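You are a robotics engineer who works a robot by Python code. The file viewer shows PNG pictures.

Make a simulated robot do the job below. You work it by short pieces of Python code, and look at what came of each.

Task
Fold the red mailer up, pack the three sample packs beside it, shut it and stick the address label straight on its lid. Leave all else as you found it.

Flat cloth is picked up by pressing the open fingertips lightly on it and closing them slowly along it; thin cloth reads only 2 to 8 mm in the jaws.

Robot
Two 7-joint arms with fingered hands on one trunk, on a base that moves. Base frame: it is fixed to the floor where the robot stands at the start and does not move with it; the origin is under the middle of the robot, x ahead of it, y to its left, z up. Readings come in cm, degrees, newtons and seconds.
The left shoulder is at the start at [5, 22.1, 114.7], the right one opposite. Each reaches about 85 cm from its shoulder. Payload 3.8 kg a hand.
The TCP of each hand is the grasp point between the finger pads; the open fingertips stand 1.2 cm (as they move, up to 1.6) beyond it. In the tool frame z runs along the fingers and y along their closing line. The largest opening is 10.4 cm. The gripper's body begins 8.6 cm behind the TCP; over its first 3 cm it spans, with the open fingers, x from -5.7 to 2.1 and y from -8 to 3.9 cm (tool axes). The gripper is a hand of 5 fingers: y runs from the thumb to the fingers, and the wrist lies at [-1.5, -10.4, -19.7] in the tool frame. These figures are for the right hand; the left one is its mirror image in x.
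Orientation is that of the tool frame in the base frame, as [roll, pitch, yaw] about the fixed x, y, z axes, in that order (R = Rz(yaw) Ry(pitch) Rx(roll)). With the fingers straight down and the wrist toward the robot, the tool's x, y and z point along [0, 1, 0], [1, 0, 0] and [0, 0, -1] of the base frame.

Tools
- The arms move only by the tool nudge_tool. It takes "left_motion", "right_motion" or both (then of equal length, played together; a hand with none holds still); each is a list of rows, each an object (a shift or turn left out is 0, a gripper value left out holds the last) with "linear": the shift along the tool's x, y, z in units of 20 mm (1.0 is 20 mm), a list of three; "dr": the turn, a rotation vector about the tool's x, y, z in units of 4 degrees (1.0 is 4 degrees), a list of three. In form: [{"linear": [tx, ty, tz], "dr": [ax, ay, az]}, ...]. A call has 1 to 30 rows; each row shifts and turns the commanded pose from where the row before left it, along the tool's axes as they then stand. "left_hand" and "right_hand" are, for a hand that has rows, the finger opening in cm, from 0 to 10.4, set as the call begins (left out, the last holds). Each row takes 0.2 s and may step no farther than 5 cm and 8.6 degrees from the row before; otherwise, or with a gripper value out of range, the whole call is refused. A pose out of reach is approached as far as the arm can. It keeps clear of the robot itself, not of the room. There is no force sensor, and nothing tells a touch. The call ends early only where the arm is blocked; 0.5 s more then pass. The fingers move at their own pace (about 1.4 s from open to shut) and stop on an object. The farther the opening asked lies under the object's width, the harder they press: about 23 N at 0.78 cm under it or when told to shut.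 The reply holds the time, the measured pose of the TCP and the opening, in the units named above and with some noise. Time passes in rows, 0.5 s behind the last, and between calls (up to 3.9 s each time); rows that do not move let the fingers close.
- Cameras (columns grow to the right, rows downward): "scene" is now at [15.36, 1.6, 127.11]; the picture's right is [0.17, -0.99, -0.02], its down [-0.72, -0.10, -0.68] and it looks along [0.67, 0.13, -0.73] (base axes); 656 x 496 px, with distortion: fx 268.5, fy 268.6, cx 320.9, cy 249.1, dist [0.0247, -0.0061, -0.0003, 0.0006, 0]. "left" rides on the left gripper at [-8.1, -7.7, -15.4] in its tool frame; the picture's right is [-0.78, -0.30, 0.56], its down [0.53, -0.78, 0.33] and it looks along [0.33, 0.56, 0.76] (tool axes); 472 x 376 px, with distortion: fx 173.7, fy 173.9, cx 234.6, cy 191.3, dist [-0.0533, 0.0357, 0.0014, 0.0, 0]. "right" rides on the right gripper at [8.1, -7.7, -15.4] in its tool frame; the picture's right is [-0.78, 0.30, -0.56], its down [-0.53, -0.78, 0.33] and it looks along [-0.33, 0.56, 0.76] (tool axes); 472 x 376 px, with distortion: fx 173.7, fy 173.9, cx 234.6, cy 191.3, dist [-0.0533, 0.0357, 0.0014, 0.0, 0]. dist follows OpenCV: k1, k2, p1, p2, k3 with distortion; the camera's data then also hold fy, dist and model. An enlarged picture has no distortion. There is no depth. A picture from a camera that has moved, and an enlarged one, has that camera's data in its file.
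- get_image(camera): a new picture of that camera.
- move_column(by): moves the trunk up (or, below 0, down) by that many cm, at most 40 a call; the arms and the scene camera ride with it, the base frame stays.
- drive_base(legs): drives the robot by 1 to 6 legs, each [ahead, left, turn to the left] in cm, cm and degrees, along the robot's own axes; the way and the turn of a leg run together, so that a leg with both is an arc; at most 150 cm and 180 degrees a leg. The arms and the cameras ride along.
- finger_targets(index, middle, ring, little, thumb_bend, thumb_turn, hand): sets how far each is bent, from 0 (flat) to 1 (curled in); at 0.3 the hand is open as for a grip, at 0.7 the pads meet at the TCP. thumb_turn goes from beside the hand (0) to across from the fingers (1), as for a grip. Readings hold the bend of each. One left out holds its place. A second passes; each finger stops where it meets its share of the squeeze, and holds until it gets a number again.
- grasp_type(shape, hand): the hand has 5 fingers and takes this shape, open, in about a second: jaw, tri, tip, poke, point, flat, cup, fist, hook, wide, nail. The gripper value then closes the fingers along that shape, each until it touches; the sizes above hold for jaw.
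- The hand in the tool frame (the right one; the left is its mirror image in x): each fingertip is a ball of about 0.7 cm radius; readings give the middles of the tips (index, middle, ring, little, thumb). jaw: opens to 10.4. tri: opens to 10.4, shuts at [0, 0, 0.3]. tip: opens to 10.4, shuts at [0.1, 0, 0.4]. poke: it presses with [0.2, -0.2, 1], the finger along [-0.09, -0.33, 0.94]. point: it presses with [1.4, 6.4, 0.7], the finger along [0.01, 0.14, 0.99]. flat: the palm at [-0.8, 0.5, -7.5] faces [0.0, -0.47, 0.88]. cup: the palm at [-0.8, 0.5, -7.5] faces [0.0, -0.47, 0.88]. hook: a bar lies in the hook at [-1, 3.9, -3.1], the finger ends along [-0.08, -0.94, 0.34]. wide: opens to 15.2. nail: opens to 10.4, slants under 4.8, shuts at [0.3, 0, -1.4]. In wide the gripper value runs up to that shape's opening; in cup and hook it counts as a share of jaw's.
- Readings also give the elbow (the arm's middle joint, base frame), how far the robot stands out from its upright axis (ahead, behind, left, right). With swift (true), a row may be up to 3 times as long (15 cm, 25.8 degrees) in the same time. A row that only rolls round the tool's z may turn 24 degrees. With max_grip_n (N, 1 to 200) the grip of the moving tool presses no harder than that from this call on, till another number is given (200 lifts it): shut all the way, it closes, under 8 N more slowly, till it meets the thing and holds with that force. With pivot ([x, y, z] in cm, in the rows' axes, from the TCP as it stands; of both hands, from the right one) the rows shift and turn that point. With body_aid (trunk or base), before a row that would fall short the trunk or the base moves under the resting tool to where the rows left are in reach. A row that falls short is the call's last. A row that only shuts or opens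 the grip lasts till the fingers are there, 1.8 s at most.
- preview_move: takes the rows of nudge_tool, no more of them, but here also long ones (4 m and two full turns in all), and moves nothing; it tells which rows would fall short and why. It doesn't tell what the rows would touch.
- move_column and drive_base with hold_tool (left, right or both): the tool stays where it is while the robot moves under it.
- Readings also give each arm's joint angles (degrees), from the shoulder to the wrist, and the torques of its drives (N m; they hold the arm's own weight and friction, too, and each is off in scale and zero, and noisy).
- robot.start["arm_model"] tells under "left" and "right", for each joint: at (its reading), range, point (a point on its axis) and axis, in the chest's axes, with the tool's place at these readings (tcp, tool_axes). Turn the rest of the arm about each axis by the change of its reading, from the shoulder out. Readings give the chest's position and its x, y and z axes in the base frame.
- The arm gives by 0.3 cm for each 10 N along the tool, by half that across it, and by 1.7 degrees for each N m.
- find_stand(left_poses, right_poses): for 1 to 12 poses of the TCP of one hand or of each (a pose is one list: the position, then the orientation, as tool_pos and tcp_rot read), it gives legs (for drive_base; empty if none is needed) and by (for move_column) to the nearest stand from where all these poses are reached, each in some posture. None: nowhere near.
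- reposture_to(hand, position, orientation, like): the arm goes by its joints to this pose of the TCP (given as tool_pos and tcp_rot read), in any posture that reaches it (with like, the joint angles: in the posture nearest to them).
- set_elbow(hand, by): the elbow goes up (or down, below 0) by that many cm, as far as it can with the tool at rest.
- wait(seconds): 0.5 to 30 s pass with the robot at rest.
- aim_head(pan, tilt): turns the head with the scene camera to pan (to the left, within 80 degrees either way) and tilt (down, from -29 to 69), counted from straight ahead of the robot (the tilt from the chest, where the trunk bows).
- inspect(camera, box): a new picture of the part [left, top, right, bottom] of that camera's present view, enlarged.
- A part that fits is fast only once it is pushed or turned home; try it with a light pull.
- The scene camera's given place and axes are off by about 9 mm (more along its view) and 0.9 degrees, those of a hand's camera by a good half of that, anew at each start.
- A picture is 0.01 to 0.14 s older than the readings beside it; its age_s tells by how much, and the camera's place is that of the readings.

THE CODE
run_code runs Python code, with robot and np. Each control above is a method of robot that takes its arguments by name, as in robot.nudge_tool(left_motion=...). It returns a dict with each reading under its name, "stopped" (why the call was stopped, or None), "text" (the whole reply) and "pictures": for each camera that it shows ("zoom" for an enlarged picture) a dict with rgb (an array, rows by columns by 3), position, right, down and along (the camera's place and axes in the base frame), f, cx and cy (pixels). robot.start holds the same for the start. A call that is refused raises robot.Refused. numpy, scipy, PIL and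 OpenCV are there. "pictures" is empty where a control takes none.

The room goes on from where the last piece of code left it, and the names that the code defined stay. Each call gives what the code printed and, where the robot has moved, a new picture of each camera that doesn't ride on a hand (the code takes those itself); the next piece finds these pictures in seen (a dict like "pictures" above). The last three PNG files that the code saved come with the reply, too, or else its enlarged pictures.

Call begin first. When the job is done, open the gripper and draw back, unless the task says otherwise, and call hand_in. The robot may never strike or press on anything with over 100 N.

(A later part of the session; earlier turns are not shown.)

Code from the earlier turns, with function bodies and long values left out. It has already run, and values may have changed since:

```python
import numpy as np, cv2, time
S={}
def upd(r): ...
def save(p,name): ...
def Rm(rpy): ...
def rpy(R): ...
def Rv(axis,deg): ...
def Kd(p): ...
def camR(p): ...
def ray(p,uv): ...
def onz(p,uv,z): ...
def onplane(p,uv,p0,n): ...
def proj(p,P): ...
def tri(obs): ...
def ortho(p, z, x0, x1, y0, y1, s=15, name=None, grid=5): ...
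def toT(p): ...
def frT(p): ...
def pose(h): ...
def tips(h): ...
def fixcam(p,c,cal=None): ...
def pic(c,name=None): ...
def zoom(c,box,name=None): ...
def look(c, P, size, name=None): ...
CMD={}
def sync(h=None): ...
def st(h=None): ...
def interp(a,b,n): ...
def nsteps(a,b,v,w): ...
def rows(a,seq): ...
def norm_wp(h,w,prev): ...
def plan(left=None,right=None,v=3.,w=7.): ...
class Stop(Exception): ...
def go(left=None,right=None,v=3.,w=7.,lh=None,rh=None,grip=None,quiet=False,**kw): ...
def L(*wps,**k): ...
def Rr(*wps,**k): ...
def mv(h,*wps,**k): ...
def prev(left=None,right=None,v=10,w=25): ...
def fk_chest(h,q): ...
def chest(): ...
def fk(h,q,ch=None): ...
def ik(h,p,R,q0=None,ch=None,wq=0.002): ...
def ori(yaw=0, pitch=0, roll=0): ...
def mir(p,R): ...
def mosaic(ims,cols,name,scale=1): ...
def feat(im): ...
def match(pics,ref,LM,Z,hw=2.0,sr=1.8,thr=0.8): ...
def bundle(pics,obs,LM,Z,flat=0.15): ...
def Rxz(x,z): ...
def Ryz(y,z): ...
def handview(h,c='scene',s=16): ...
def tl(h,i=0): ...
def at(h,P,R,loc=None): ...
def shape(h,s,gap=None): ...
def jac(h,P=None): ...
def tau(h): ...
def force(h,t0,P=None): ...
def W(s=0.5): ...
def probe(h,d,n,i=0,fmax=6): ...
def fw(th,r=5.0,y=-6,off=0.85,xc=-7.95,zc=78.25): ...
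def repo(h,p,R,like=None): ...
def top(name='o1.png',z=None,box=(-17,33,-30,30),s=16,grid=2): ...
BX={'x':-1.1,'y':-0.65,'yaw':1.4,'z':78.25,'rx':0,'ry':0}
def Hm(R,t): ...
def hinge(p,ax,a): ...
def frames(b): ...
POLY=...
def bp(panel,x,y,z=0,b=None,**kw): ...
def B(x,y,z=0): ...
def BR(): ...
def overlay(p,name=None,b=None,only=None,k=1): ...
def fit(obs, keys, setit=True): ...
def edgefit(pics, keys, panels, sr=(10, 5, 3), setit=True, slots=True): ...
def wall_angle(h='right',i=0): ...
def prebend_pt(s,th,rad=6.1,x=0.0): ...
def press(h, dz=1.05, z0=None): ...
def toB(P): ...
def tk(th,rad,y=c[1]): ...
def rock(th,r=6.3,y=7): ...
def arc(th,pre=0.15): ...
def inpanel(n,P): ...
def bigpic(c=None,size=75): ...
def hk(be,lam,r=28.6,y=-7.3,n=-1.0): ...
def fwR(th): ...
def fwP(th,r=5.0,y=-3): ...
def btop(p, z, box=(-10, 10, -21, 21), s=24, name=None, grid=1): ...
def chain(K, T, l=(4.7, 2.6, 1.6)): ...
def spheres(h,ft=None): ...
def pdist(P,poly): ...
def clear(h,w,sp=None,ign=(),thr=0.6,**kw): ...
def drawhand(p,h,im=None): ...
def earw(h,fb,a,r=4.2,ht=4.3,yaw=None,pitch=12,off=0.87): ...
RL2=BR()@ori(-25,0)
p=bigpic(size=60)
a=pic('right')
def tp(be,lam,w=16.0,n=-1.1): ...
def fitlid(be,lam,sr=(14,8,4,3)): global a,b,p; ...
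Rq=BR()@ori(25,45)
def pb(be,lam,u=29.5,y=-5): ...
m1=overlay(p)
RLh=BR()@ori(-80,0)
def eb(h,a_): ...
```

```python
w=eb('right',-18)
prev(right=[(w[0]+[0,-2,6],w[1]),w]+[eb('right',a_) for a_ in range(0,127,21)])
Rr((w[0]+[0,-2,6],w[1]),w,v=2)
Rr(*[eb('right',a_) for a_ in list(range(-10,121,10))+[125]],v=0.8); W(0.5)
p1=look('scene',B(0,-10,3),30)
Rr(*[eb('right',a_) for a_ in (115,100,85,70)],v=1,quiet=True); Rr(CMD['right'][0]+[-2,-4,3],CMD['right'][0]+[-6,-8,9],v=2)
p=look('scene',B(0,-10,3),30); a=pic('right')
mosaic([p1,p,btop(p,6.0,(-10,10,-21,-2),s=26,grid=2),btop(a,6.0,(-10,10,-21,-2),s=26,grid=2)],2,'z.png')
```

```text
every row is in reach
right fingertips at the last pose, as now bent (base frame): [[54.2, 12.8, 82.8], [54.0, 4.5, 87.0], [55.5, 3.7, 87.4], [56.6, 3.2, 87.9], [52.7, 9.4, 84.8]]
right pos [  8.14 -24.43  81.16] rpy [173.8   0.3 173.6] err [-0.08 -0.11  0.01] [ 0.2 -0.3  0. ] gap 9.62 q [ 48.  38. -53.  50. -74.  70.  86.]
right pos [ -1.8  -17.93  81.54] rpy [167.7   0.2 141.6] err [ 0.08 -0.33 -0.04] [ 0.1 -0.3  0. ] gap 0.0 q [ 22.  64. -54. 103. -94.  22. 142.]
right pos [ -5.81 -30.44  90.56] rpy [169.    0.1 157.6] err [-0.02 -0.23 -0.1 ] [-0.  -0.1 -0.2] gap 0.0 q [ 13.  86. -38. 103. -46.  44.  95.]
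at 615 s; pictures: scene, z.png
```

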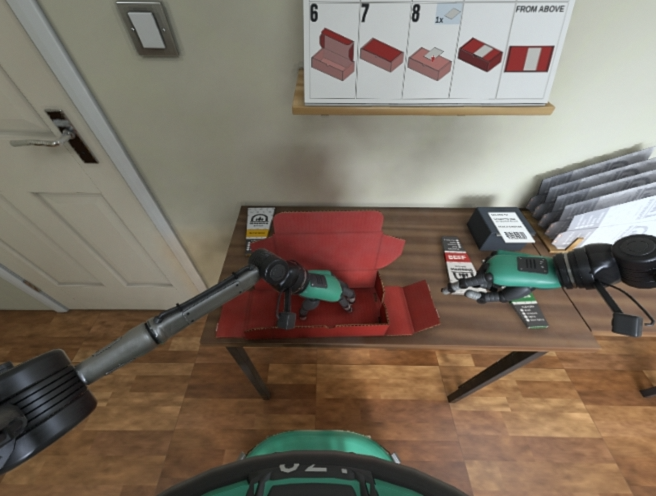

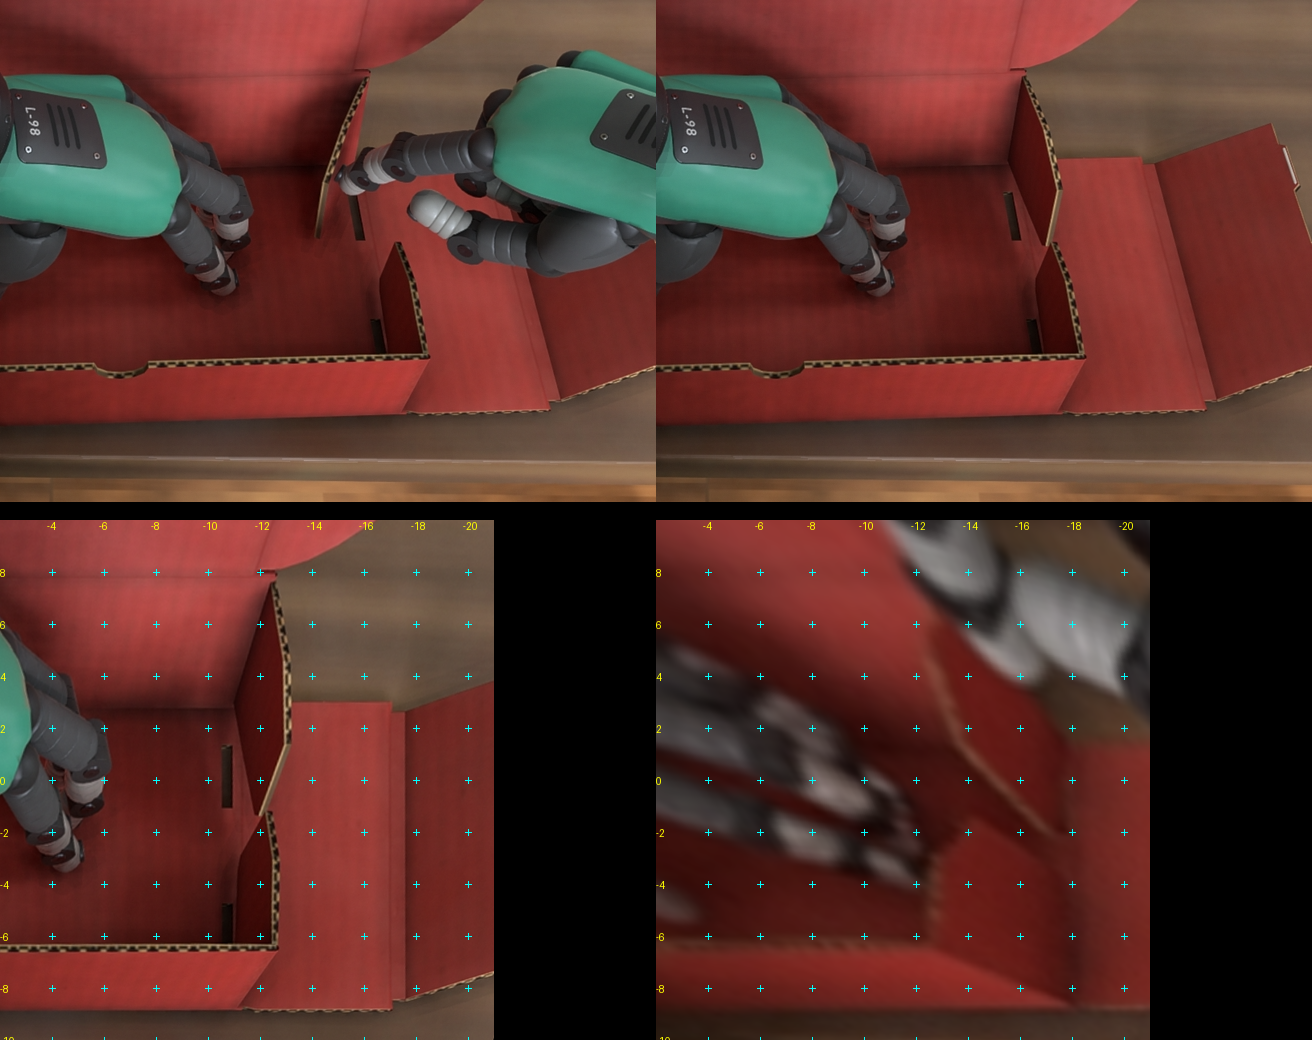

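```python
BX.update(back=79)
w=eb('right',68); Rr((w[0]+[-2,-3,4],w[1]),w,v=2,quiet=True)
Rr(*[eb('right',a_) for a_ in (80,92,104,114,122,130,135)],v=0.8); W(0.5)
p1=look('scene',B(0,-10,3),30)
Rr(*[eb('right',a_) for a_ in (120,105,88,72)],v=1,quiet=True); Rr(CMD['right'][0]+[-2,-4,3],CMD['right'][0]+[-6,-8,9],v=2)
p=look('scene',B(0,-10,3),30); a=pic('right')
mosaic([p1,p,btop(p,6.0,(-10,10,-21,-2),s=26,grid=2)],2,'z.png')
```

```text
right pos [ -1.06 -17.24  81.84] rpy [167.9   0.2 141.6] err [ 0.06 -0.34  0.04] [-0.  -0.2  0. ] gap 0.0 q [ 23.  62. -54. 103. -96.  24. 144.]
right pos [ -5.58 -30.41  91.03] rpy [168.8   0.1 157.1] err [-0.05 -0.36  0.11] [-0.  -0.1 -0.1] gap 9.59 q [ 12.  86. -38. 103. -46.  44.  96.]
at 631 s; pictures: scene, z.png
```

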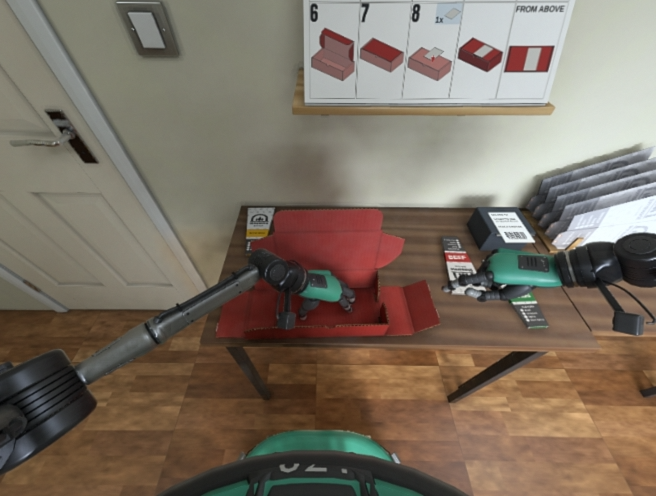

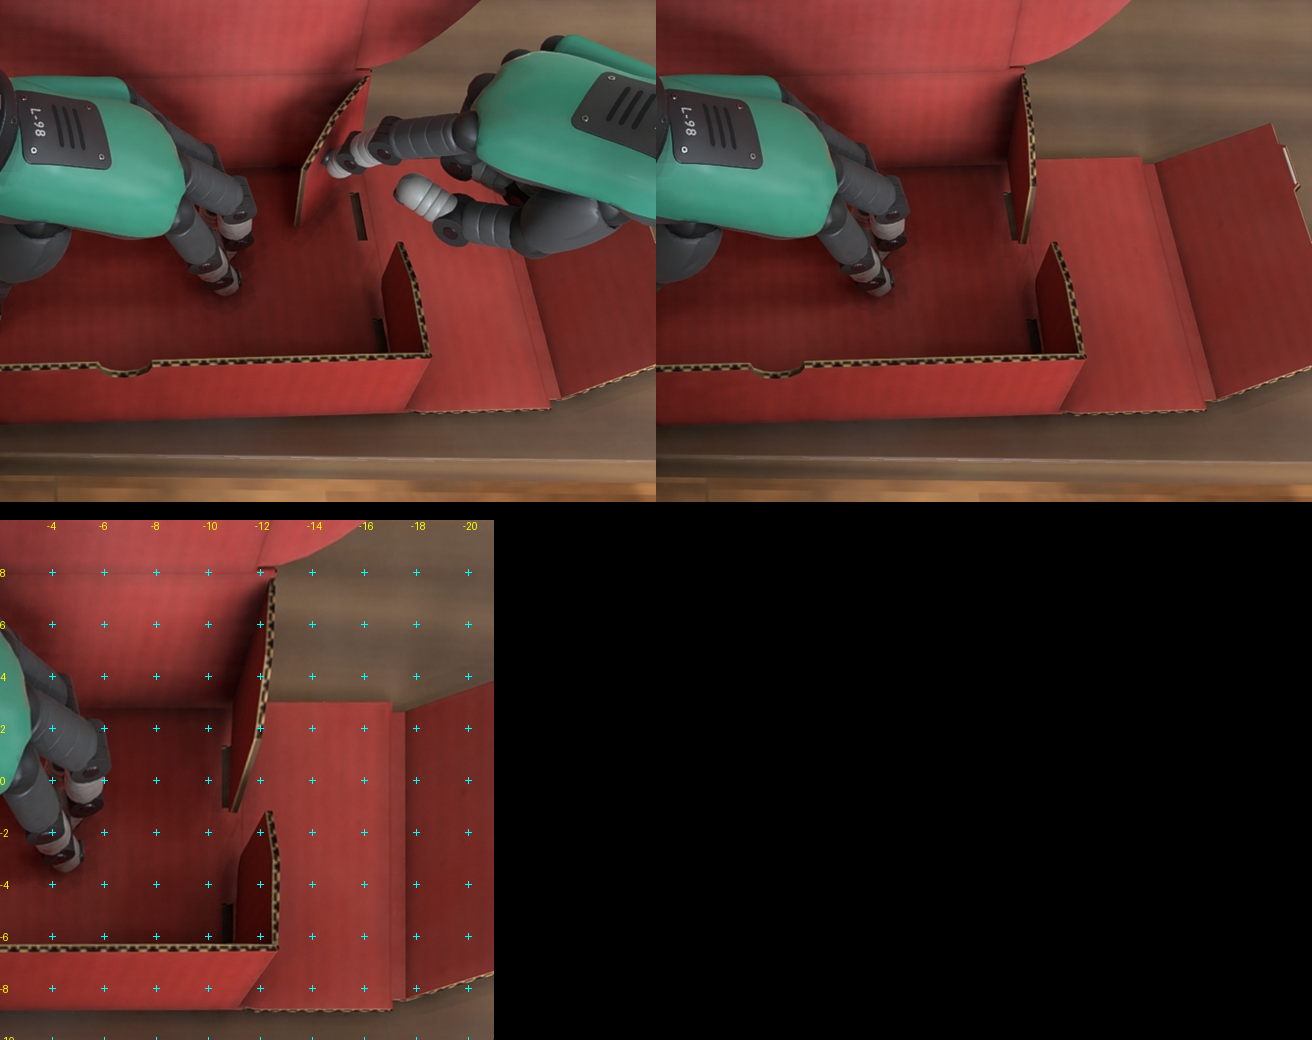

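```python
BX.update(earBR=94)
L(CMD['left'][0]+[0,0,3],v=1,quiet=True)
L((B(-1.5,3,11),RLh),(B(-5,19,13),BR()@ori(-50,5)),(B(-8,27,12),BR()@ori(-45,12)))
shape('left','point'); shape('right','jaw',10.4)
RRh=BR()@ori(75,0)
repo('right',B(-3,-14,15),BR()@ori(60,0),like=[20,40,-25,100,70,-70,-40])
p=bigpic(size=60); a=pic('right'); b=pic('left')
edgefit([p,a,b],['x','y','yaw','back','lid','front'],list(POLY),sr=(8,6,4,3))
mosaic([overlay(p),overlay(a,k=1.33),overlay(b,k=1.33),btop(p,6.2,(-10,10,-21,21),s=15,grid=2)],2,'z.png')
for w in [(B(-1.5,-2,11),RRh),(B(-1.3,-1,1),RRh)]: print(clear('right',w,thr=1.5,ign=[('','base'),('','table')]))
```

```text
left pos [-10.62  25.82  90.2 ] rpy [167.9   0.   47. ] err [ 0.38  0.22 -0.05] [-0.1 -0.1  0.4] gap 9.52 q [  6.  98. -47. 130.  35.  -3.  32.]
left point [[-1.36, 6.27, 0.07], [1.0, -0.74, -5.77], [2.51, -0.99, -6.26], [3.68, -0.96, -6.75], [-1.72, 3.01, -2.7]] 0.02
right jaw [[0.57, 5.42, 0.41], [-1.11, 5.88, 0.45], [-2.83, 5.91, 0.16], [-4.35, 5.72, -1.93], [0.02, -5.9, 0.21]] 9.81
right pos [ -4.84 -15.32  93.28] rpy [-179.8    0.1  151.7] err [ 0.02 -0.07  0.03] [-0.2  0.   0.1] gap 9.81 q [ 11.  50. -20. 121.  67. -69. -26.]
{'x': -3.05, 'y': -0.5, 'yaw': 1.9, 'back': 55.56, 'lid': 32.06, 'front': 85.42} n 158 med px 1.4
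at 645 s; pictures: scene, z.png
```

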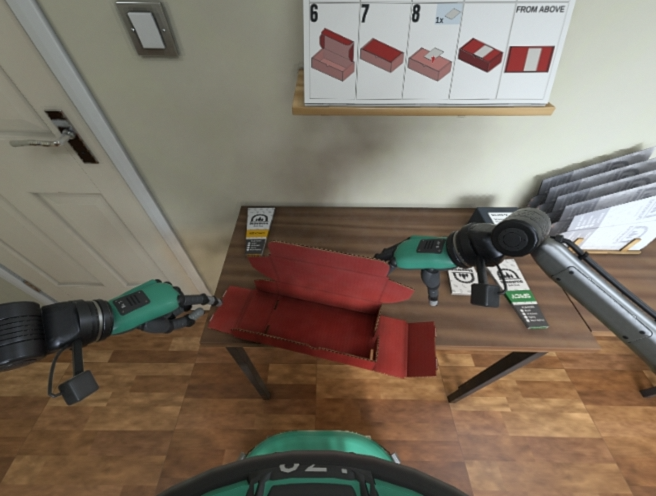

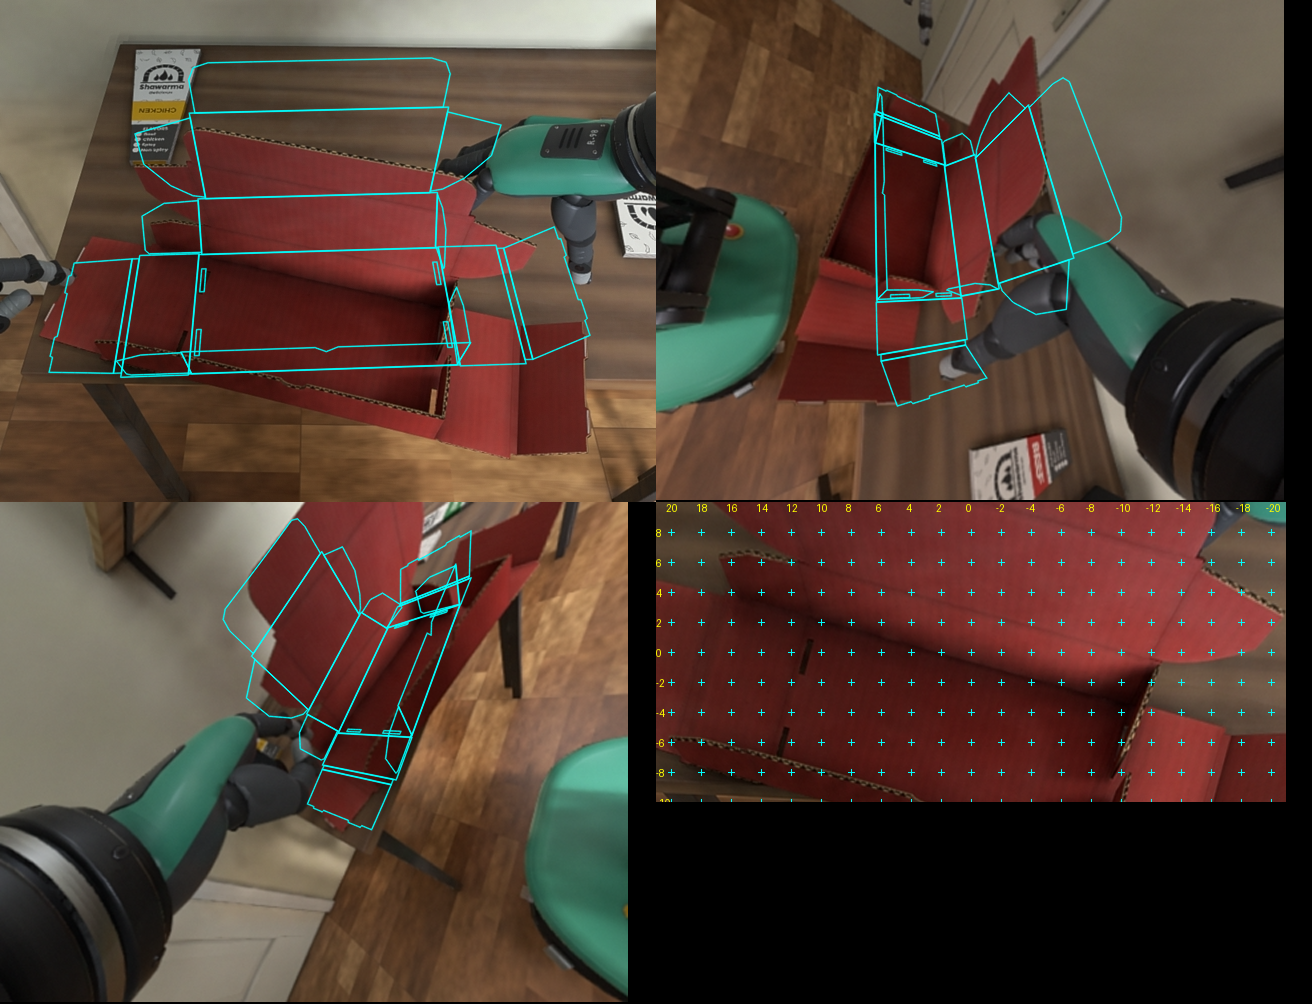

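```python
BX.update(back=85,lid=6,front=89)
fit([(p,(40,335),'innerL',-5.85,25.95),(p,(91,237),'innerL',5.85,25.95),(p,(512,456),'sideR',-6.55,-19.15),(p,(517,317),'sideR',6.55,-19.15)],['x','y','yaw'])
edgefit([p,a,b],['x','y','yaw','back','lid','front'],list(POLY),sr=(10,8,4,3))
mosaic([overlay(p),overlay(a,k=1.33),overlay(b,k=1.33),btop(p,6.2,(-10,10,-21,21),s=15,grid=2)],2,'z.png')
for d in ([0,0,0],[2,0,0],[4,-1,0],[5,-8,0]): print(clear('right',(pose('right')[0]+d,pose('right')[1]),thr=1.5))
```

```text
{'x': np.float64(-6.42), 'y': np.float64(0.33), 'yaw': np.float64(-13.05)} res cm [ 0.06  0.16  0.22 -0.03 -0.07 -0.1  -0.2   0.11]
{'x': -6.63, 'y': 0.43, 'yaw': -13.41, 'back': 101.13, 'lid': -26.31, 'front': 90.16} n 521 med px 0.68
middle3/lid -0.7 middle2/lid -0.7 ring1/tuck -0.7 ring2/tuck -0.4 ring2/lid -0.1 ring1/lid -0.0 middle2/tuck 0.0
middle1/tuck -1.0 index2/lid -0.8 index3/lid -0.8 middle2/tuck -0.3 index2/tuck -0.1 middle1/lid 0.0 middle2/lid 0.1
index1/tuck -1.1 index2/tuck -0.0 index1/lid 0.3 index2/lid 0.3 palm/tuck 0.4 middle1/tuck 0.5 index1/wingR 1.1
at 645 s; pictures: z.png
```

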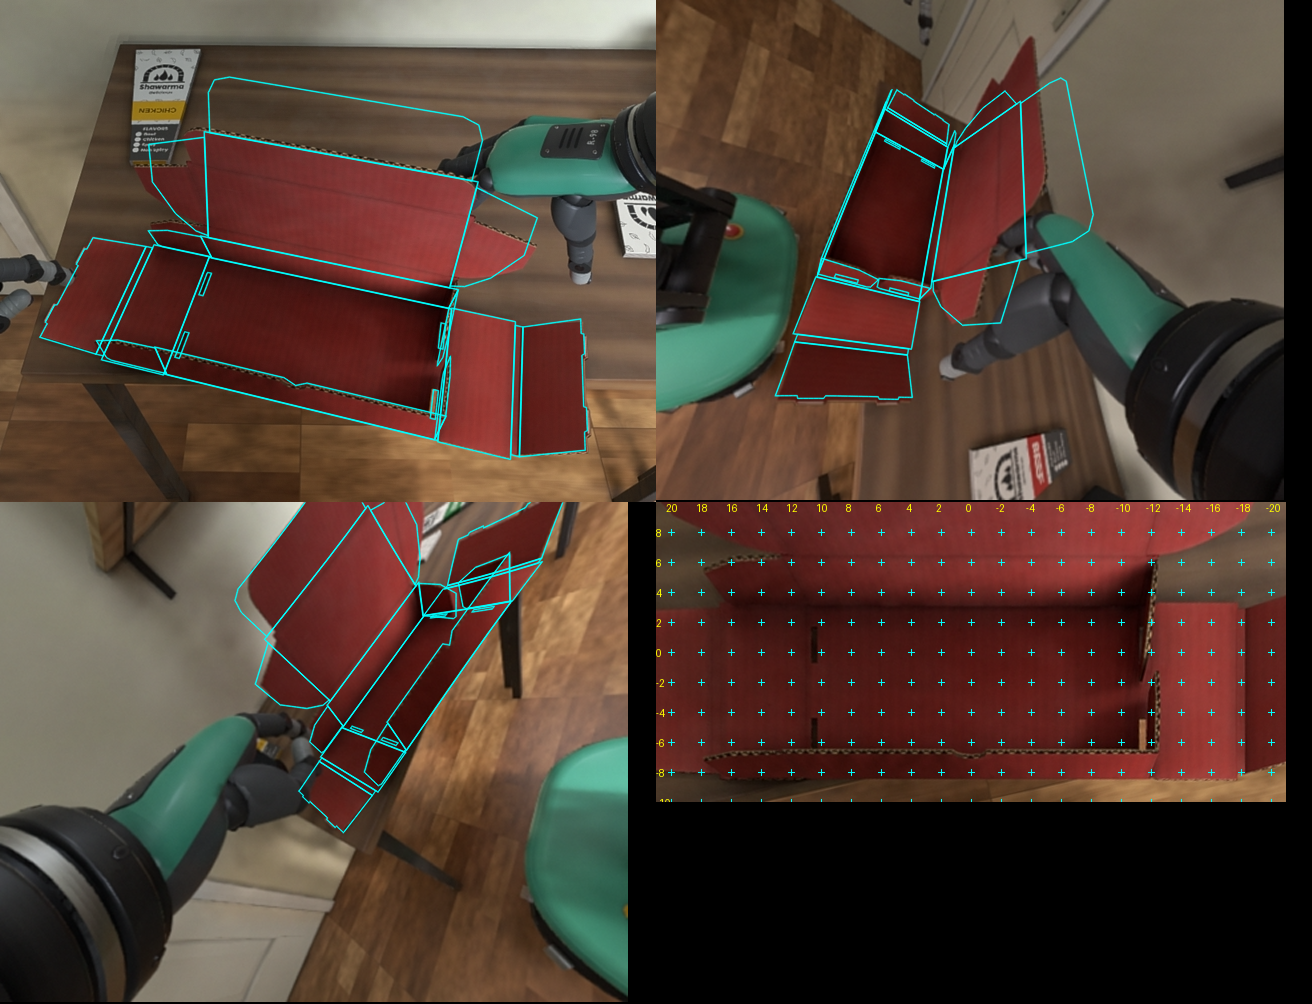

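```python
BX.update(back=90,lid=5)
for d in ([0,0,0],[3,0,0],[4,-4,0],[4,-14,0]): print(clear('right',(pose('right')[0]+d,pose('right')[1]),thr=1.5))
c0=CMD['right'][0].copy()
Rr(c0+[3,0,0],c0+[4,-4,0],c0+[4,-16,0],v=1.5)
Rr(c0+[-6,-16,0],v=2)
p=bigpic(size=60); a=pic('right'); b=pic('left')
edgefit([p,a,b],['x','y','yaw','back','lid','front'],list(POLY),sr=(6,4,3))
mosaic([overlay(p),overlay(a,k=1.33),overlay(b,k=1.33),btop(p,6.2,(-10,10,-21,21),s=15,grid=2)],2,'z.png')
```

```text
index1/tuck -1.1 index1/lid -0.8 index2/tuck -0.8 index2/lid -0.8 index3/lid -0.5 palm/tuck -0.2 index1/wingR 0.4
palm/tuck 1.3 thumb2/wingR 1.5


right pos [ -0.88 -31.29  93.2 ] rpy [-179.9    0.2  151.5] err [-0.02 -0.03 -0.05] [-0.2 -0.1 -0.1] gap 9.76 q [  8.  59.  -6. 101.  88. -72. -52.]
right pos [-10.65 -31.13  93.28] rpy [-179.8    0.2  151.4] err [0.22 0.12 0.03] [-0.3 -0.1 -0.2] gap 9.76 q [-30.  57.  24. 120.  89. -70. -52.]
{'x': -6.6, 'y': 0.48, 'yaw': -13.48, 'back': 84.34, 'lid': 7.25, 'front': 91.89} n 584 med px 0.8
at 653 s; pictures: scene, z.png
```

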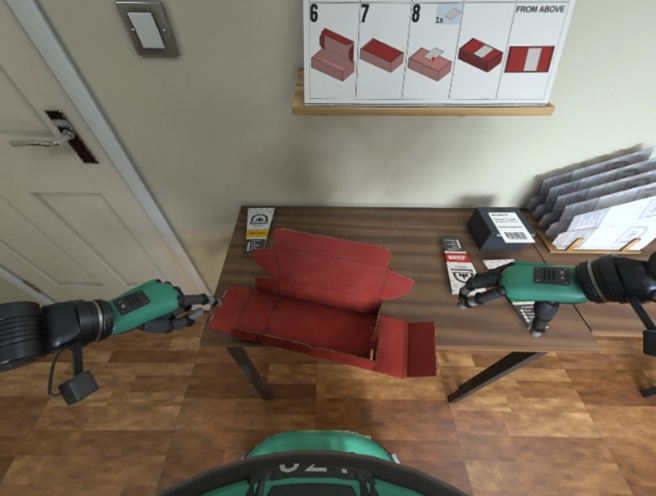

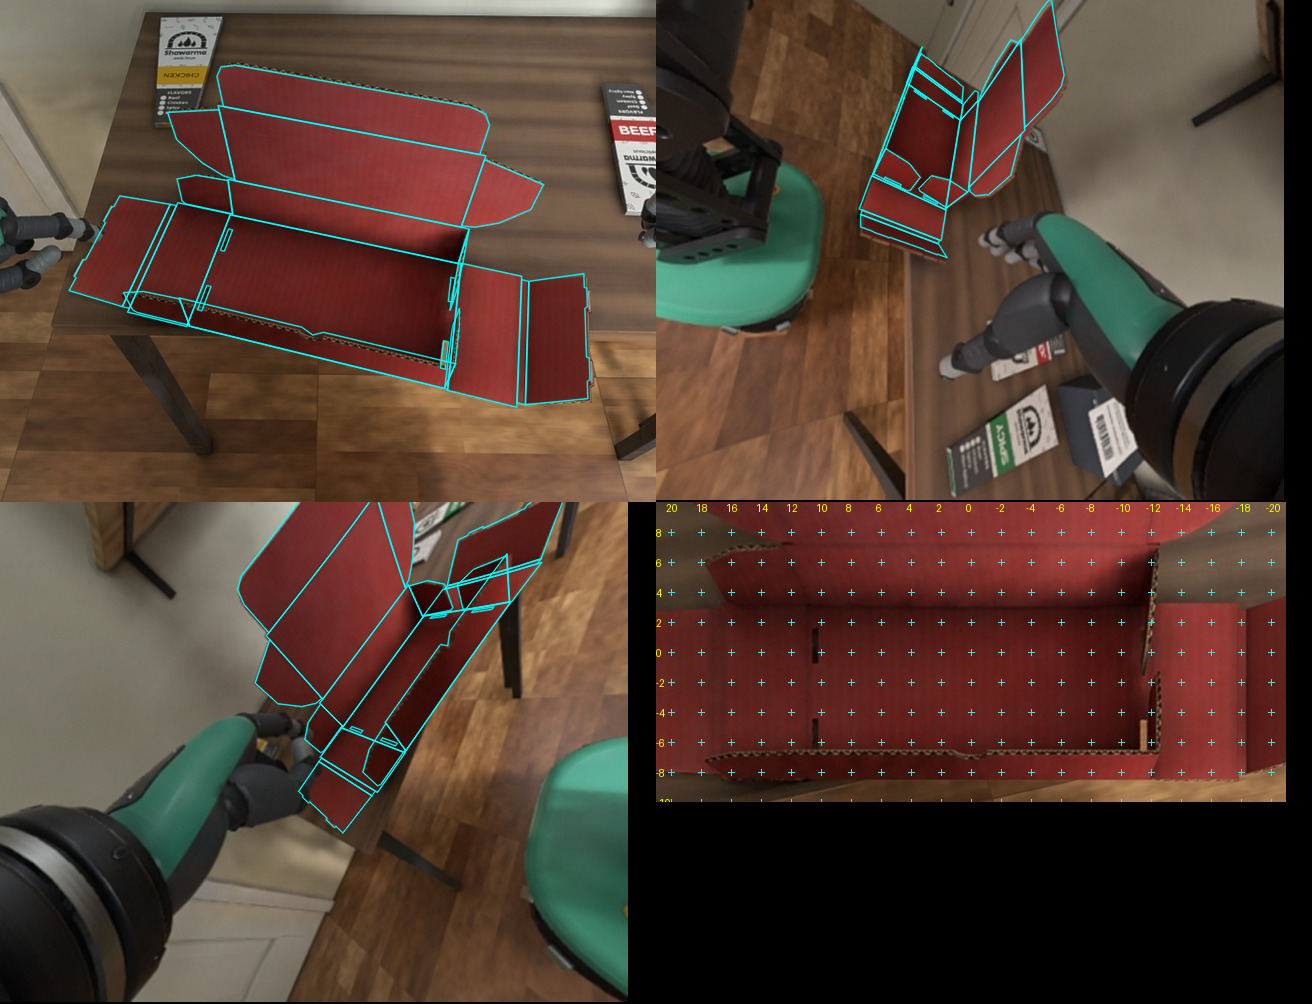

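```python
def chk(h,wps,ign=(),thr=0.6,sp=None,**kw):
    seq=plan(**{h:list(wps)},v=1.5,w=8)[h]; sp=sp or spheres(h); last=None
    for i,w in enumerate(seq):
        s=clear(h,w,sp=sp,ign=ign,thr=thr,**kw)
        if s and s!=last: print('  step',i,'of',len(seq),toB(w[0]),s)
        last=s
BX.update(front=89)
RRh=BR()@ori(82,0)
wps=[(B(-3,-20,13),RRh),(B(-1.5,-2,10),RRh),(B(-0.8,2.5,9),RRh),(B(-0.8,2.5,2.5),RRh)]
chk('right',wps,thr=1.0); prev(right=wps)
```

```text
every row is in reach
right fingertips at the last pose, as now bent (base frame): [[40.9, 30.0, 80.4], [42.6, 30.0, 80.3], [44.3, 30.0, 80.6], [45.8, 29.8, 82.6], [41.5, 18.2, 80.5]]
at 655 s; pictures: scene
```

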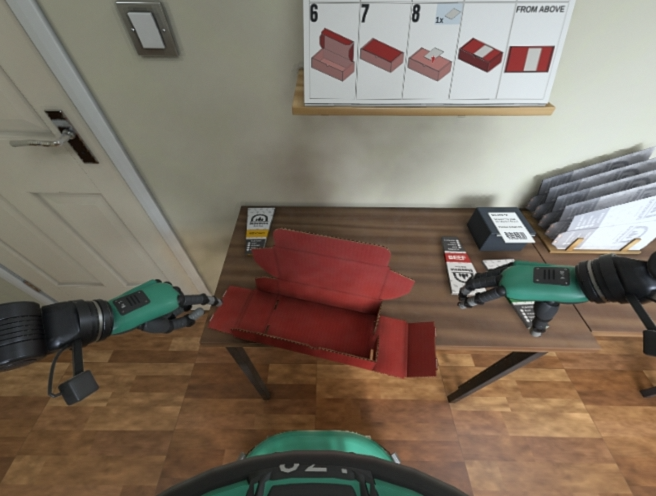

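```python
Rr(*wps,v=2.5); press('right',0.6)
def carry(h,x,y,yaw):
    Rz=Rv([0,0,1],yaw-BX['yaw']+1e-9); o=B(0,0,0); n=np.array([x,y,o[2]])
    mv(h,(n+Rz@(CMD[h][0]-o),Rz@CMD[h][1]),v=0.6,w=2); BX.update(x=x,y=y,yaw=yaw)
carry('right',-1.2,-1.6,1.0)
def refit(keys=('x','y','yaw','back','lid','front'),sr=(8,6,4,3),panels=None,show=True):
    global p,a,b
    p=bigpic(size=60); a=pic('right'); b=pic('left')
    edgefit([p,a,b],list(keys),panels or list(POLY),sr=sr)
    if show: mosaic([overlay(p),overlay(a,k=1.33),overlay(b,k=1.33),btop(p,6.2,(-10,10,-21,21),s=15,grid=2)],2,'z.png')
refit(('x','y','yaw'),sr=(14,10,6,3),panels=['sideL','sideR','innerL','innerR','stripL','stripR'],show=False); refit()
```

```text
right pos [-6.94  3.13 80.76] rpy [180.    0.2 158.3] err [-0.14  0.03  0.01] [-0.1 -0.2 -0.2] gap 9.76 q [ 15.  22. -44. 103.  40. -62. -25.]
press [-1.57 -0.98 -5.53] [-5.16  9.02 79.13 -3.6   8.32 79.13 -9.02 -2.27 78.97]
right pos [-2.28  1.1  79.4 ] rpy [179.    0.1 173.4] err [-0.23  0.22  0.52] [ 1.  -0.2  0.4] gap 10.25 q [ 25.  21. -44.  86.  59. -64. -51.]
{'x': 0.07, 'y': 0.05, 'yaw': 0.59} n 72 med px 1.04
{'x': 0.32, 'y': 0.53, 'yaw': 1.16, 'back': 90.04, 'lid': 2.0, 'front': 85.93} n 218 med px 1.47
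at 666 s; pictures: scene, z.png
```

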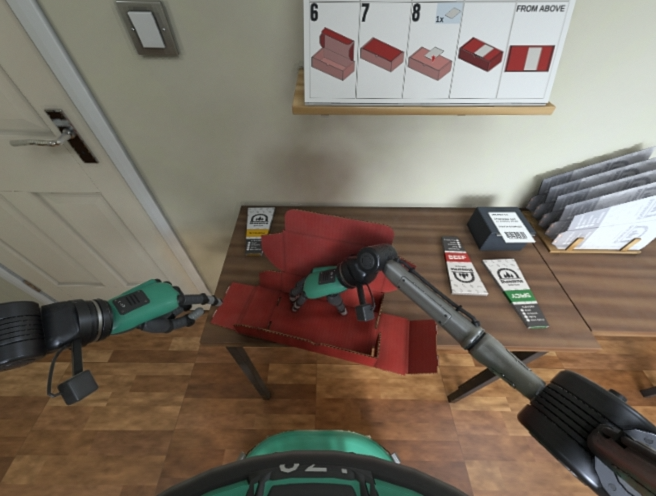

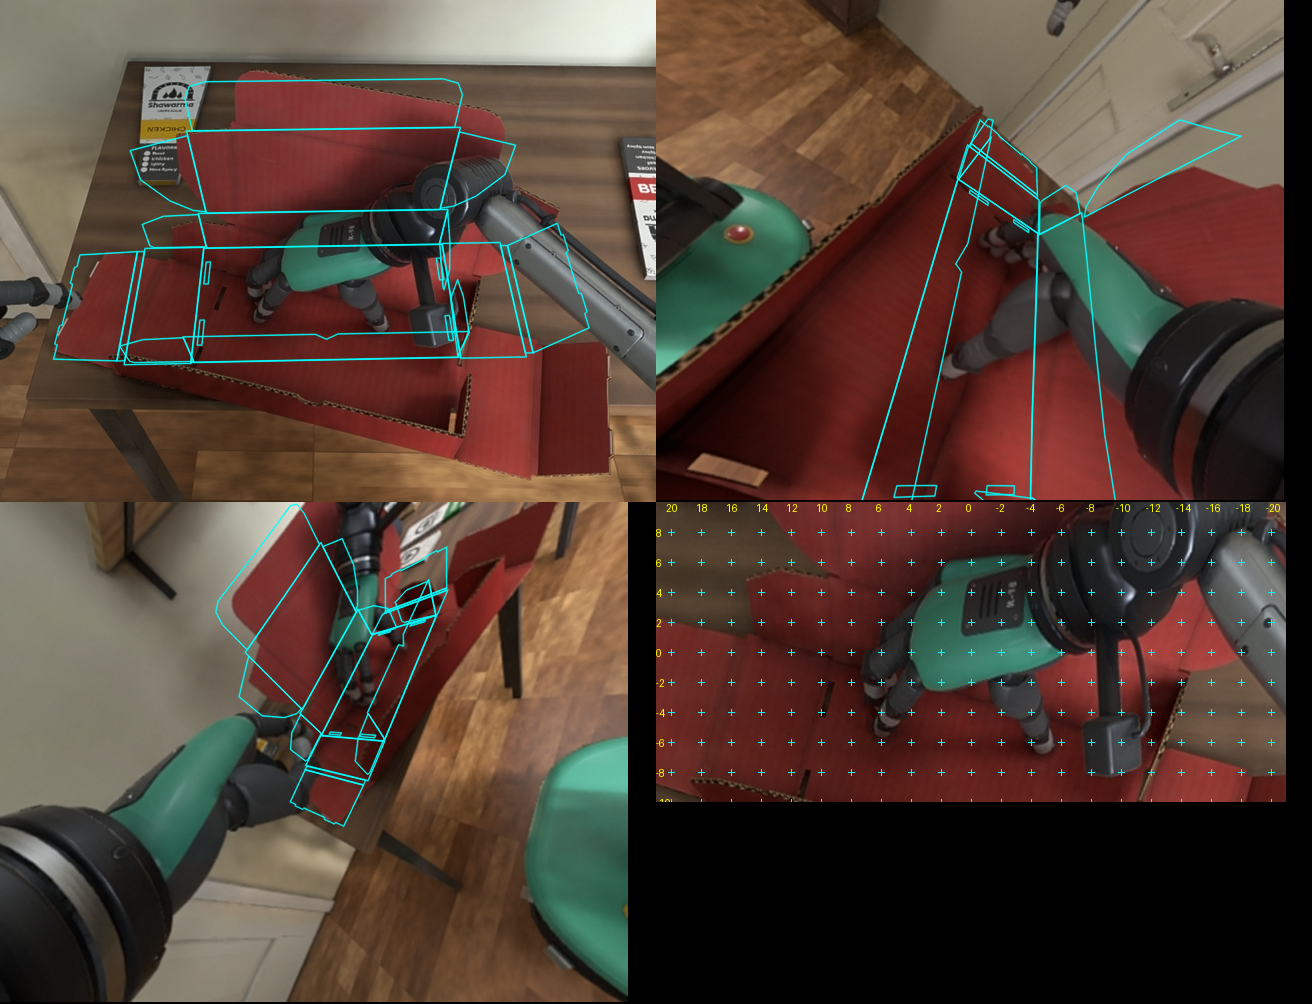

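```python
BX.update(x=-5.9,y=-0.6,yaw=-13)
Rr(CMD['right'][0]+[0,0,2],v=1,quiet=True)
Rr((B(-0.8,2.5,3),BR()@ori(82,0)),B(-1.5,0,10),B(-4,-22,13),v=2)
BX.update(back=68,lid=4,front=89)
refit(('x','y','yaw'),sr=(14,10,6,3),panels=['sideL','sideR','innerL','innerR','stripL','stripR'],show=False); refit(('back',),sr=(20,12,6),show=False,panels=['wingL','wingR','earBL']); refit()
```

```text
right pos [-14.73 -21.04  91.39] rpy [180.   -0.1 159.1] err [0.02 0.1  0.14] [0.  0.1 0.1] gap 10.25 q [-31.  65.  10. 133.  82. -57. -43.]
{'x': -5.74, 'y': -0.07, 'yaw': -14.32} n 160 med px 0.6
{'back': 72.98} n 85 med px 1.03
{'x': -5.82, 'y': 0.04, 'yaw': -14.18, 'back': 64.18, 'lid': 15.9, 'front': 71.63} n 642 med px 0.58
at 672 s; pictures: scene, z.png
```

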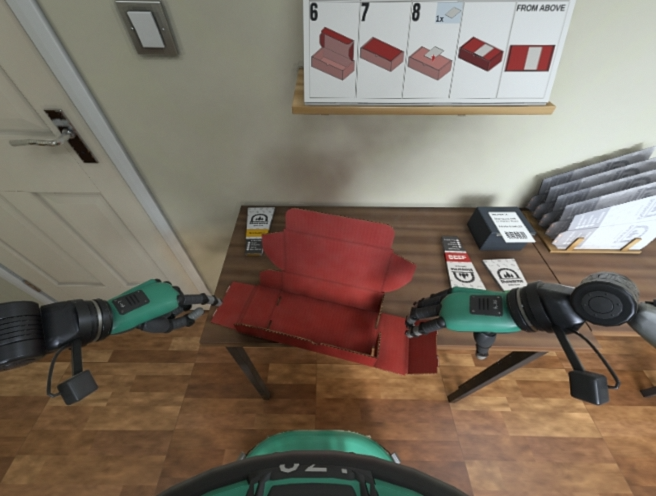

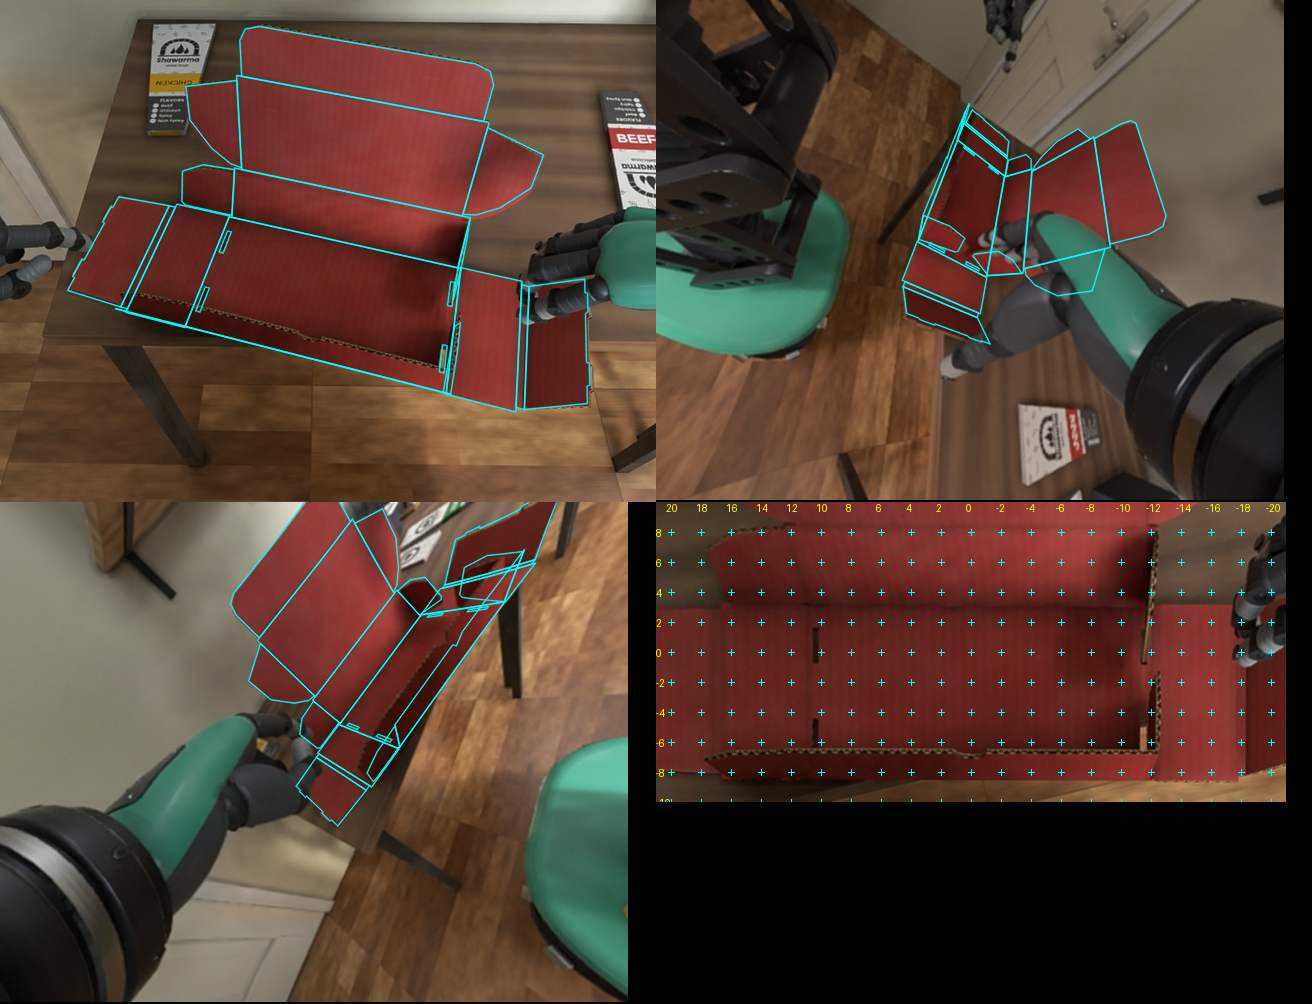

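```python
BX.update(back=71,lid=6,front=89)
Rg=BR()@ori(0,0)
Rr(None,rh=3.5,quiet=True); W(0.8)
wps=[(B(-7,-14,15),BR()@ori(40,0)),(B(-6.45,-3,11),Rg),(B(-6.45,-3,3.8),Rg)]
chk('right',wps,thr=0.8)
Rz=Rv([0,0,1],14.2); fin=(np.array([-1.2,-1.6,78.25])+Rz@(wps[-1][0]-B(0,0,0)),Rz@Rg)
prev(right=wps+[fin])
```

```text
right hand would fall short: row 2, 3, 4 (row 2: joint 4 at its end (1 is at the shoulder); short by 4.9 cm and 21.0 degrees; another posture of the arm reaches the last pose; with body_aid the robot looks for a place from which the rows are in reach)
right fingertips at the last pose, as now bent (base frame): [[45.5, 18.1, 81.7], [46.2, 16.6, 81.7], [46.8, 15.0, 82.1], [47.6, 13.7, 83.3], [41.1, 15.7, 81.8]]
at 674 s; pictures: scene
```

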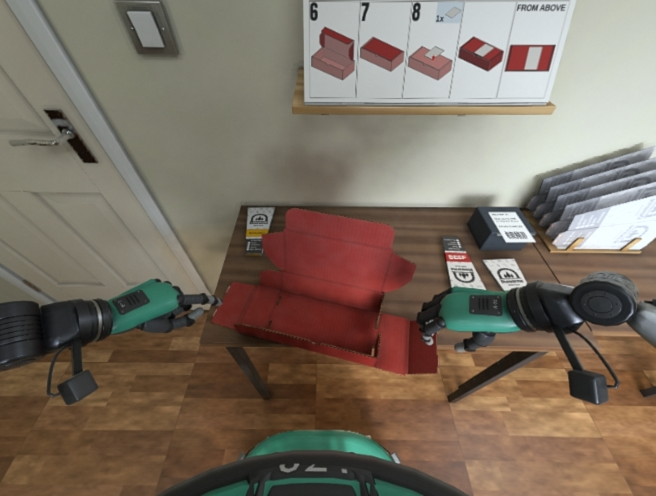

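```python
def drive(dx,dy=0,hold='both'):
    a=dict(legs=[[dx,dy,0]])
    if hold: a['hold_tool']=hold
    r=upd(robot.drive_base(**a)); print('drive',r['stopped'],chest()[0]); sync(); st()
def column(by,hold='both'):
    a=dict(by=by)
    if hold: a['hold_tool']=hold
    r=upd(robot.move_column(**a)); print('column',r['stopped'],chest()[0]); sync(); st()
def aim(P=None):
    c=pic('scene')['position']; d=(B(0,0,6) if P is None else np.array(P))-c; ch=chest()[1]; d=ch.T@d
    upd(robot.aim_head(pan=float(np.degrees(np.arctan2(d[1],d[0]))),tilt=float(np.clip(np.degrees(np.arctan2(-d[2],np.hypot(d[0],d[1])))-8,-20,68))))
drive(-10); aim()
prev(right=wps+[fin])
```

```text
drive None [-55.35   1.35 126.31]
left pos [-10.58  25.69  90.09] rpy [168.2   0.   46.9] err [0. 0. 0.] [0. 0. 0.] gap 0.02 q [-56. 112.  18. 114.  54.   2.  29.]
right pos [-14.72 -21.08  91.28] rpy [-179.9   -0.1  159. ] err [0. 0. 0.] [0. 0. 0.] gap 3.53 q [  8.  57. -17. 114.  81. -67. -45.]
every row is in reach
right fingertips at the last pose, as now bent (base frame): [[45.5, 18.1, 81.7], [46.2, 16.5, 81.7], [46.9, 15.0, 82.1], [47.6, 13.6, 83.3], [41.1, 15.7, 81.8]]
at 678 s; pictures: scene
```

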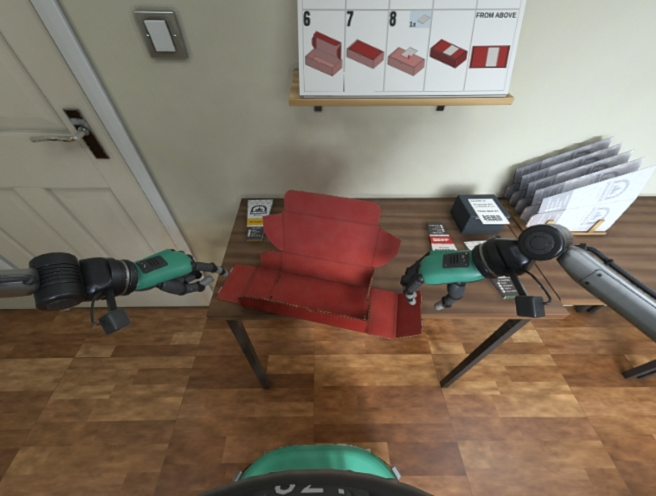

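```python
Rr(*wps,v=2.5)
Rr(None,None,rh=0,grip=10); W(0.7); print(S['right_finger_gap'],S['right_fingertips'])
Rr(CMD['right'][0]+[0,0,0.15],quiet=True)
carry('right',-1.2,-1.6,0.5)
Rr(CMD['right'][0]+[0,0,-0.15],quiet=True)
refit(('x','y','yaw'),sr=(14,10,6,3),panels=['sideL','sideR','innerL','innerR','stripL','stripR'])
```

```text
right pos [-12.91  -1.41  82.05] rpy [-179.8   -0.1   75.9] err [-0.1  -0.12 -0.  ] [0.1 0.2 0.1] gap 3.53 q [ 11.  12. -48. 105. -18. -84.  62.]
right pos [-12.92  -1.42  82.07] rpy [-179.8   -0.2   76. ] err [-0.11 -0.13  0.02] [0.2 0.1 0.2] gap 0.0 q [ 11.  12. -48. 105. -18. -84.  62.]
0.0 [[0.57, 0.48, 0.39], [-1.05, 0.36, 0.36], [-2.75, 0.19, 0.03], [-4.33, 0.21, -1.15], [0.08, -1.03, 0.28]]
right pos [-7.34 -4.66 82.25] rpy [-179.9    0.    90.4] err [ 0.28 -0.    0.05] [-0.   0.1 -0.1] gap 0.0 q [ 18.  20. -44. 102.  -1. -72.  47.]
{'x': -0.71, 'y': -2.46, 'yaw': -7.07} n 131 med px 0.68
at 689 s; pictures: scene, z.png
```

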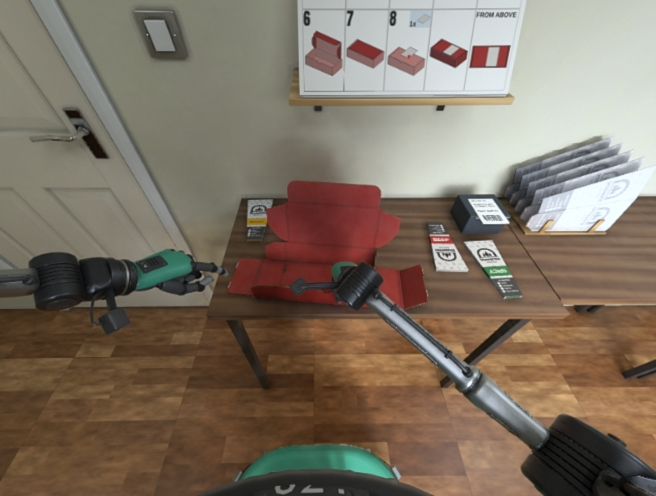

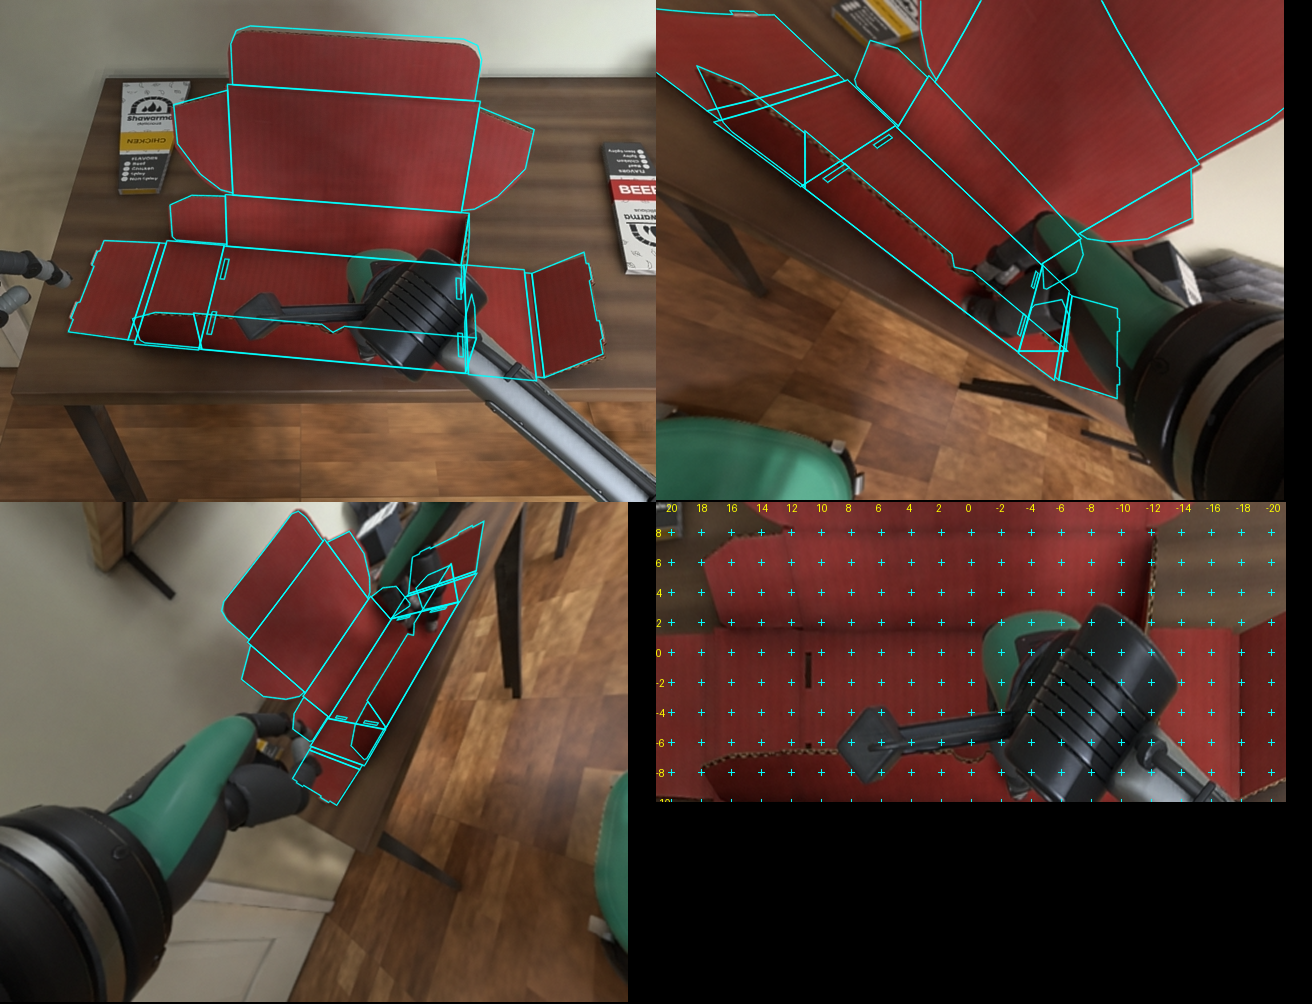

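```python
carry('right',-1.4,-1.8,2.0)
refit(('x','y','yaw'),sr=(14,10,6,3),panels=['sideL','sideR','innerL','innerR','stripL','stripR'],show=False)
if abs(BX['yaw'])>2:
    carry('right',-1.4,-1.8,0.5); refit(('x','y','yaw'),sr=(14,10,6,3),panels=['sideL','sideR','innerL','innerR','stripL','stripR'],show=False)
Rr(None,None,None,rh=3.5,grip=200); W(0.6)
Rr(CMD['right'][0]+[0,0,7],v=2)
Rr((B(-7,-16,14),BR()@ori(45,0)))
SP=['sideL','sideR','innerL','innerR','stripL','stripR']
refit(('x','y','yaw'),panels=SP)
```

```text
right pos [-8.03 -5.06 82.03] rpy [179.8   0.1  99.3] err [-0.15 -0.   -0.02] [-0.1 -0.2 -0.3] gap 0.0 q [ 18.  24. -44. 103.   5. -67.  39.]
{'x': -1.22, 'y': -2.4, 'yaw': -3.62} n 147 med px 0.6
right pos [-7.74 -5.01 81.89] rpy [179.7  -0.  103.6] err [ 0.11 -0.08 -0.16] [ 0.1 -0.3 -0.1] gap 0.0 q [ 18.  25. -44. 103.   9. -65.  35.]
{'x': -1.42, 'y': -2.03, 'yaw': -0.04} n 157 med px 1.0
right pos [-7.76 -4.99 81.85] rpy [179.7   0.  103.5] err [ 0.09 -0.06 -0.2 ] [ 0.1 -0.3 -0.2] gap 3.4 q [ 18.  25. -44. 103.   9. -65.  35.]
right pos [-7.9  -4.97 89.15] rpy [179.7  -0.2 103.5] err [-0.05 -0.03  0.1 ] [ 0.3 -0.2 -0.2] gap 3.4 q [ 22.  26. -42. 112.  13. -76.  35.]
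right pos [ -8.63 -18.11  92.42] rpy [-179.9    0.1  135. ] err [-0.2  -0.09  0.17] [-0.1  0.   0. ] gap 3.4 q [ 21.  53. -29. 112.  62. -61. -11.]
{'x': -1.35, 'y': -1.95, 'yaw': 0.2} n 163 med px 0.63
at 697 s; pictures: scene, z.png
```

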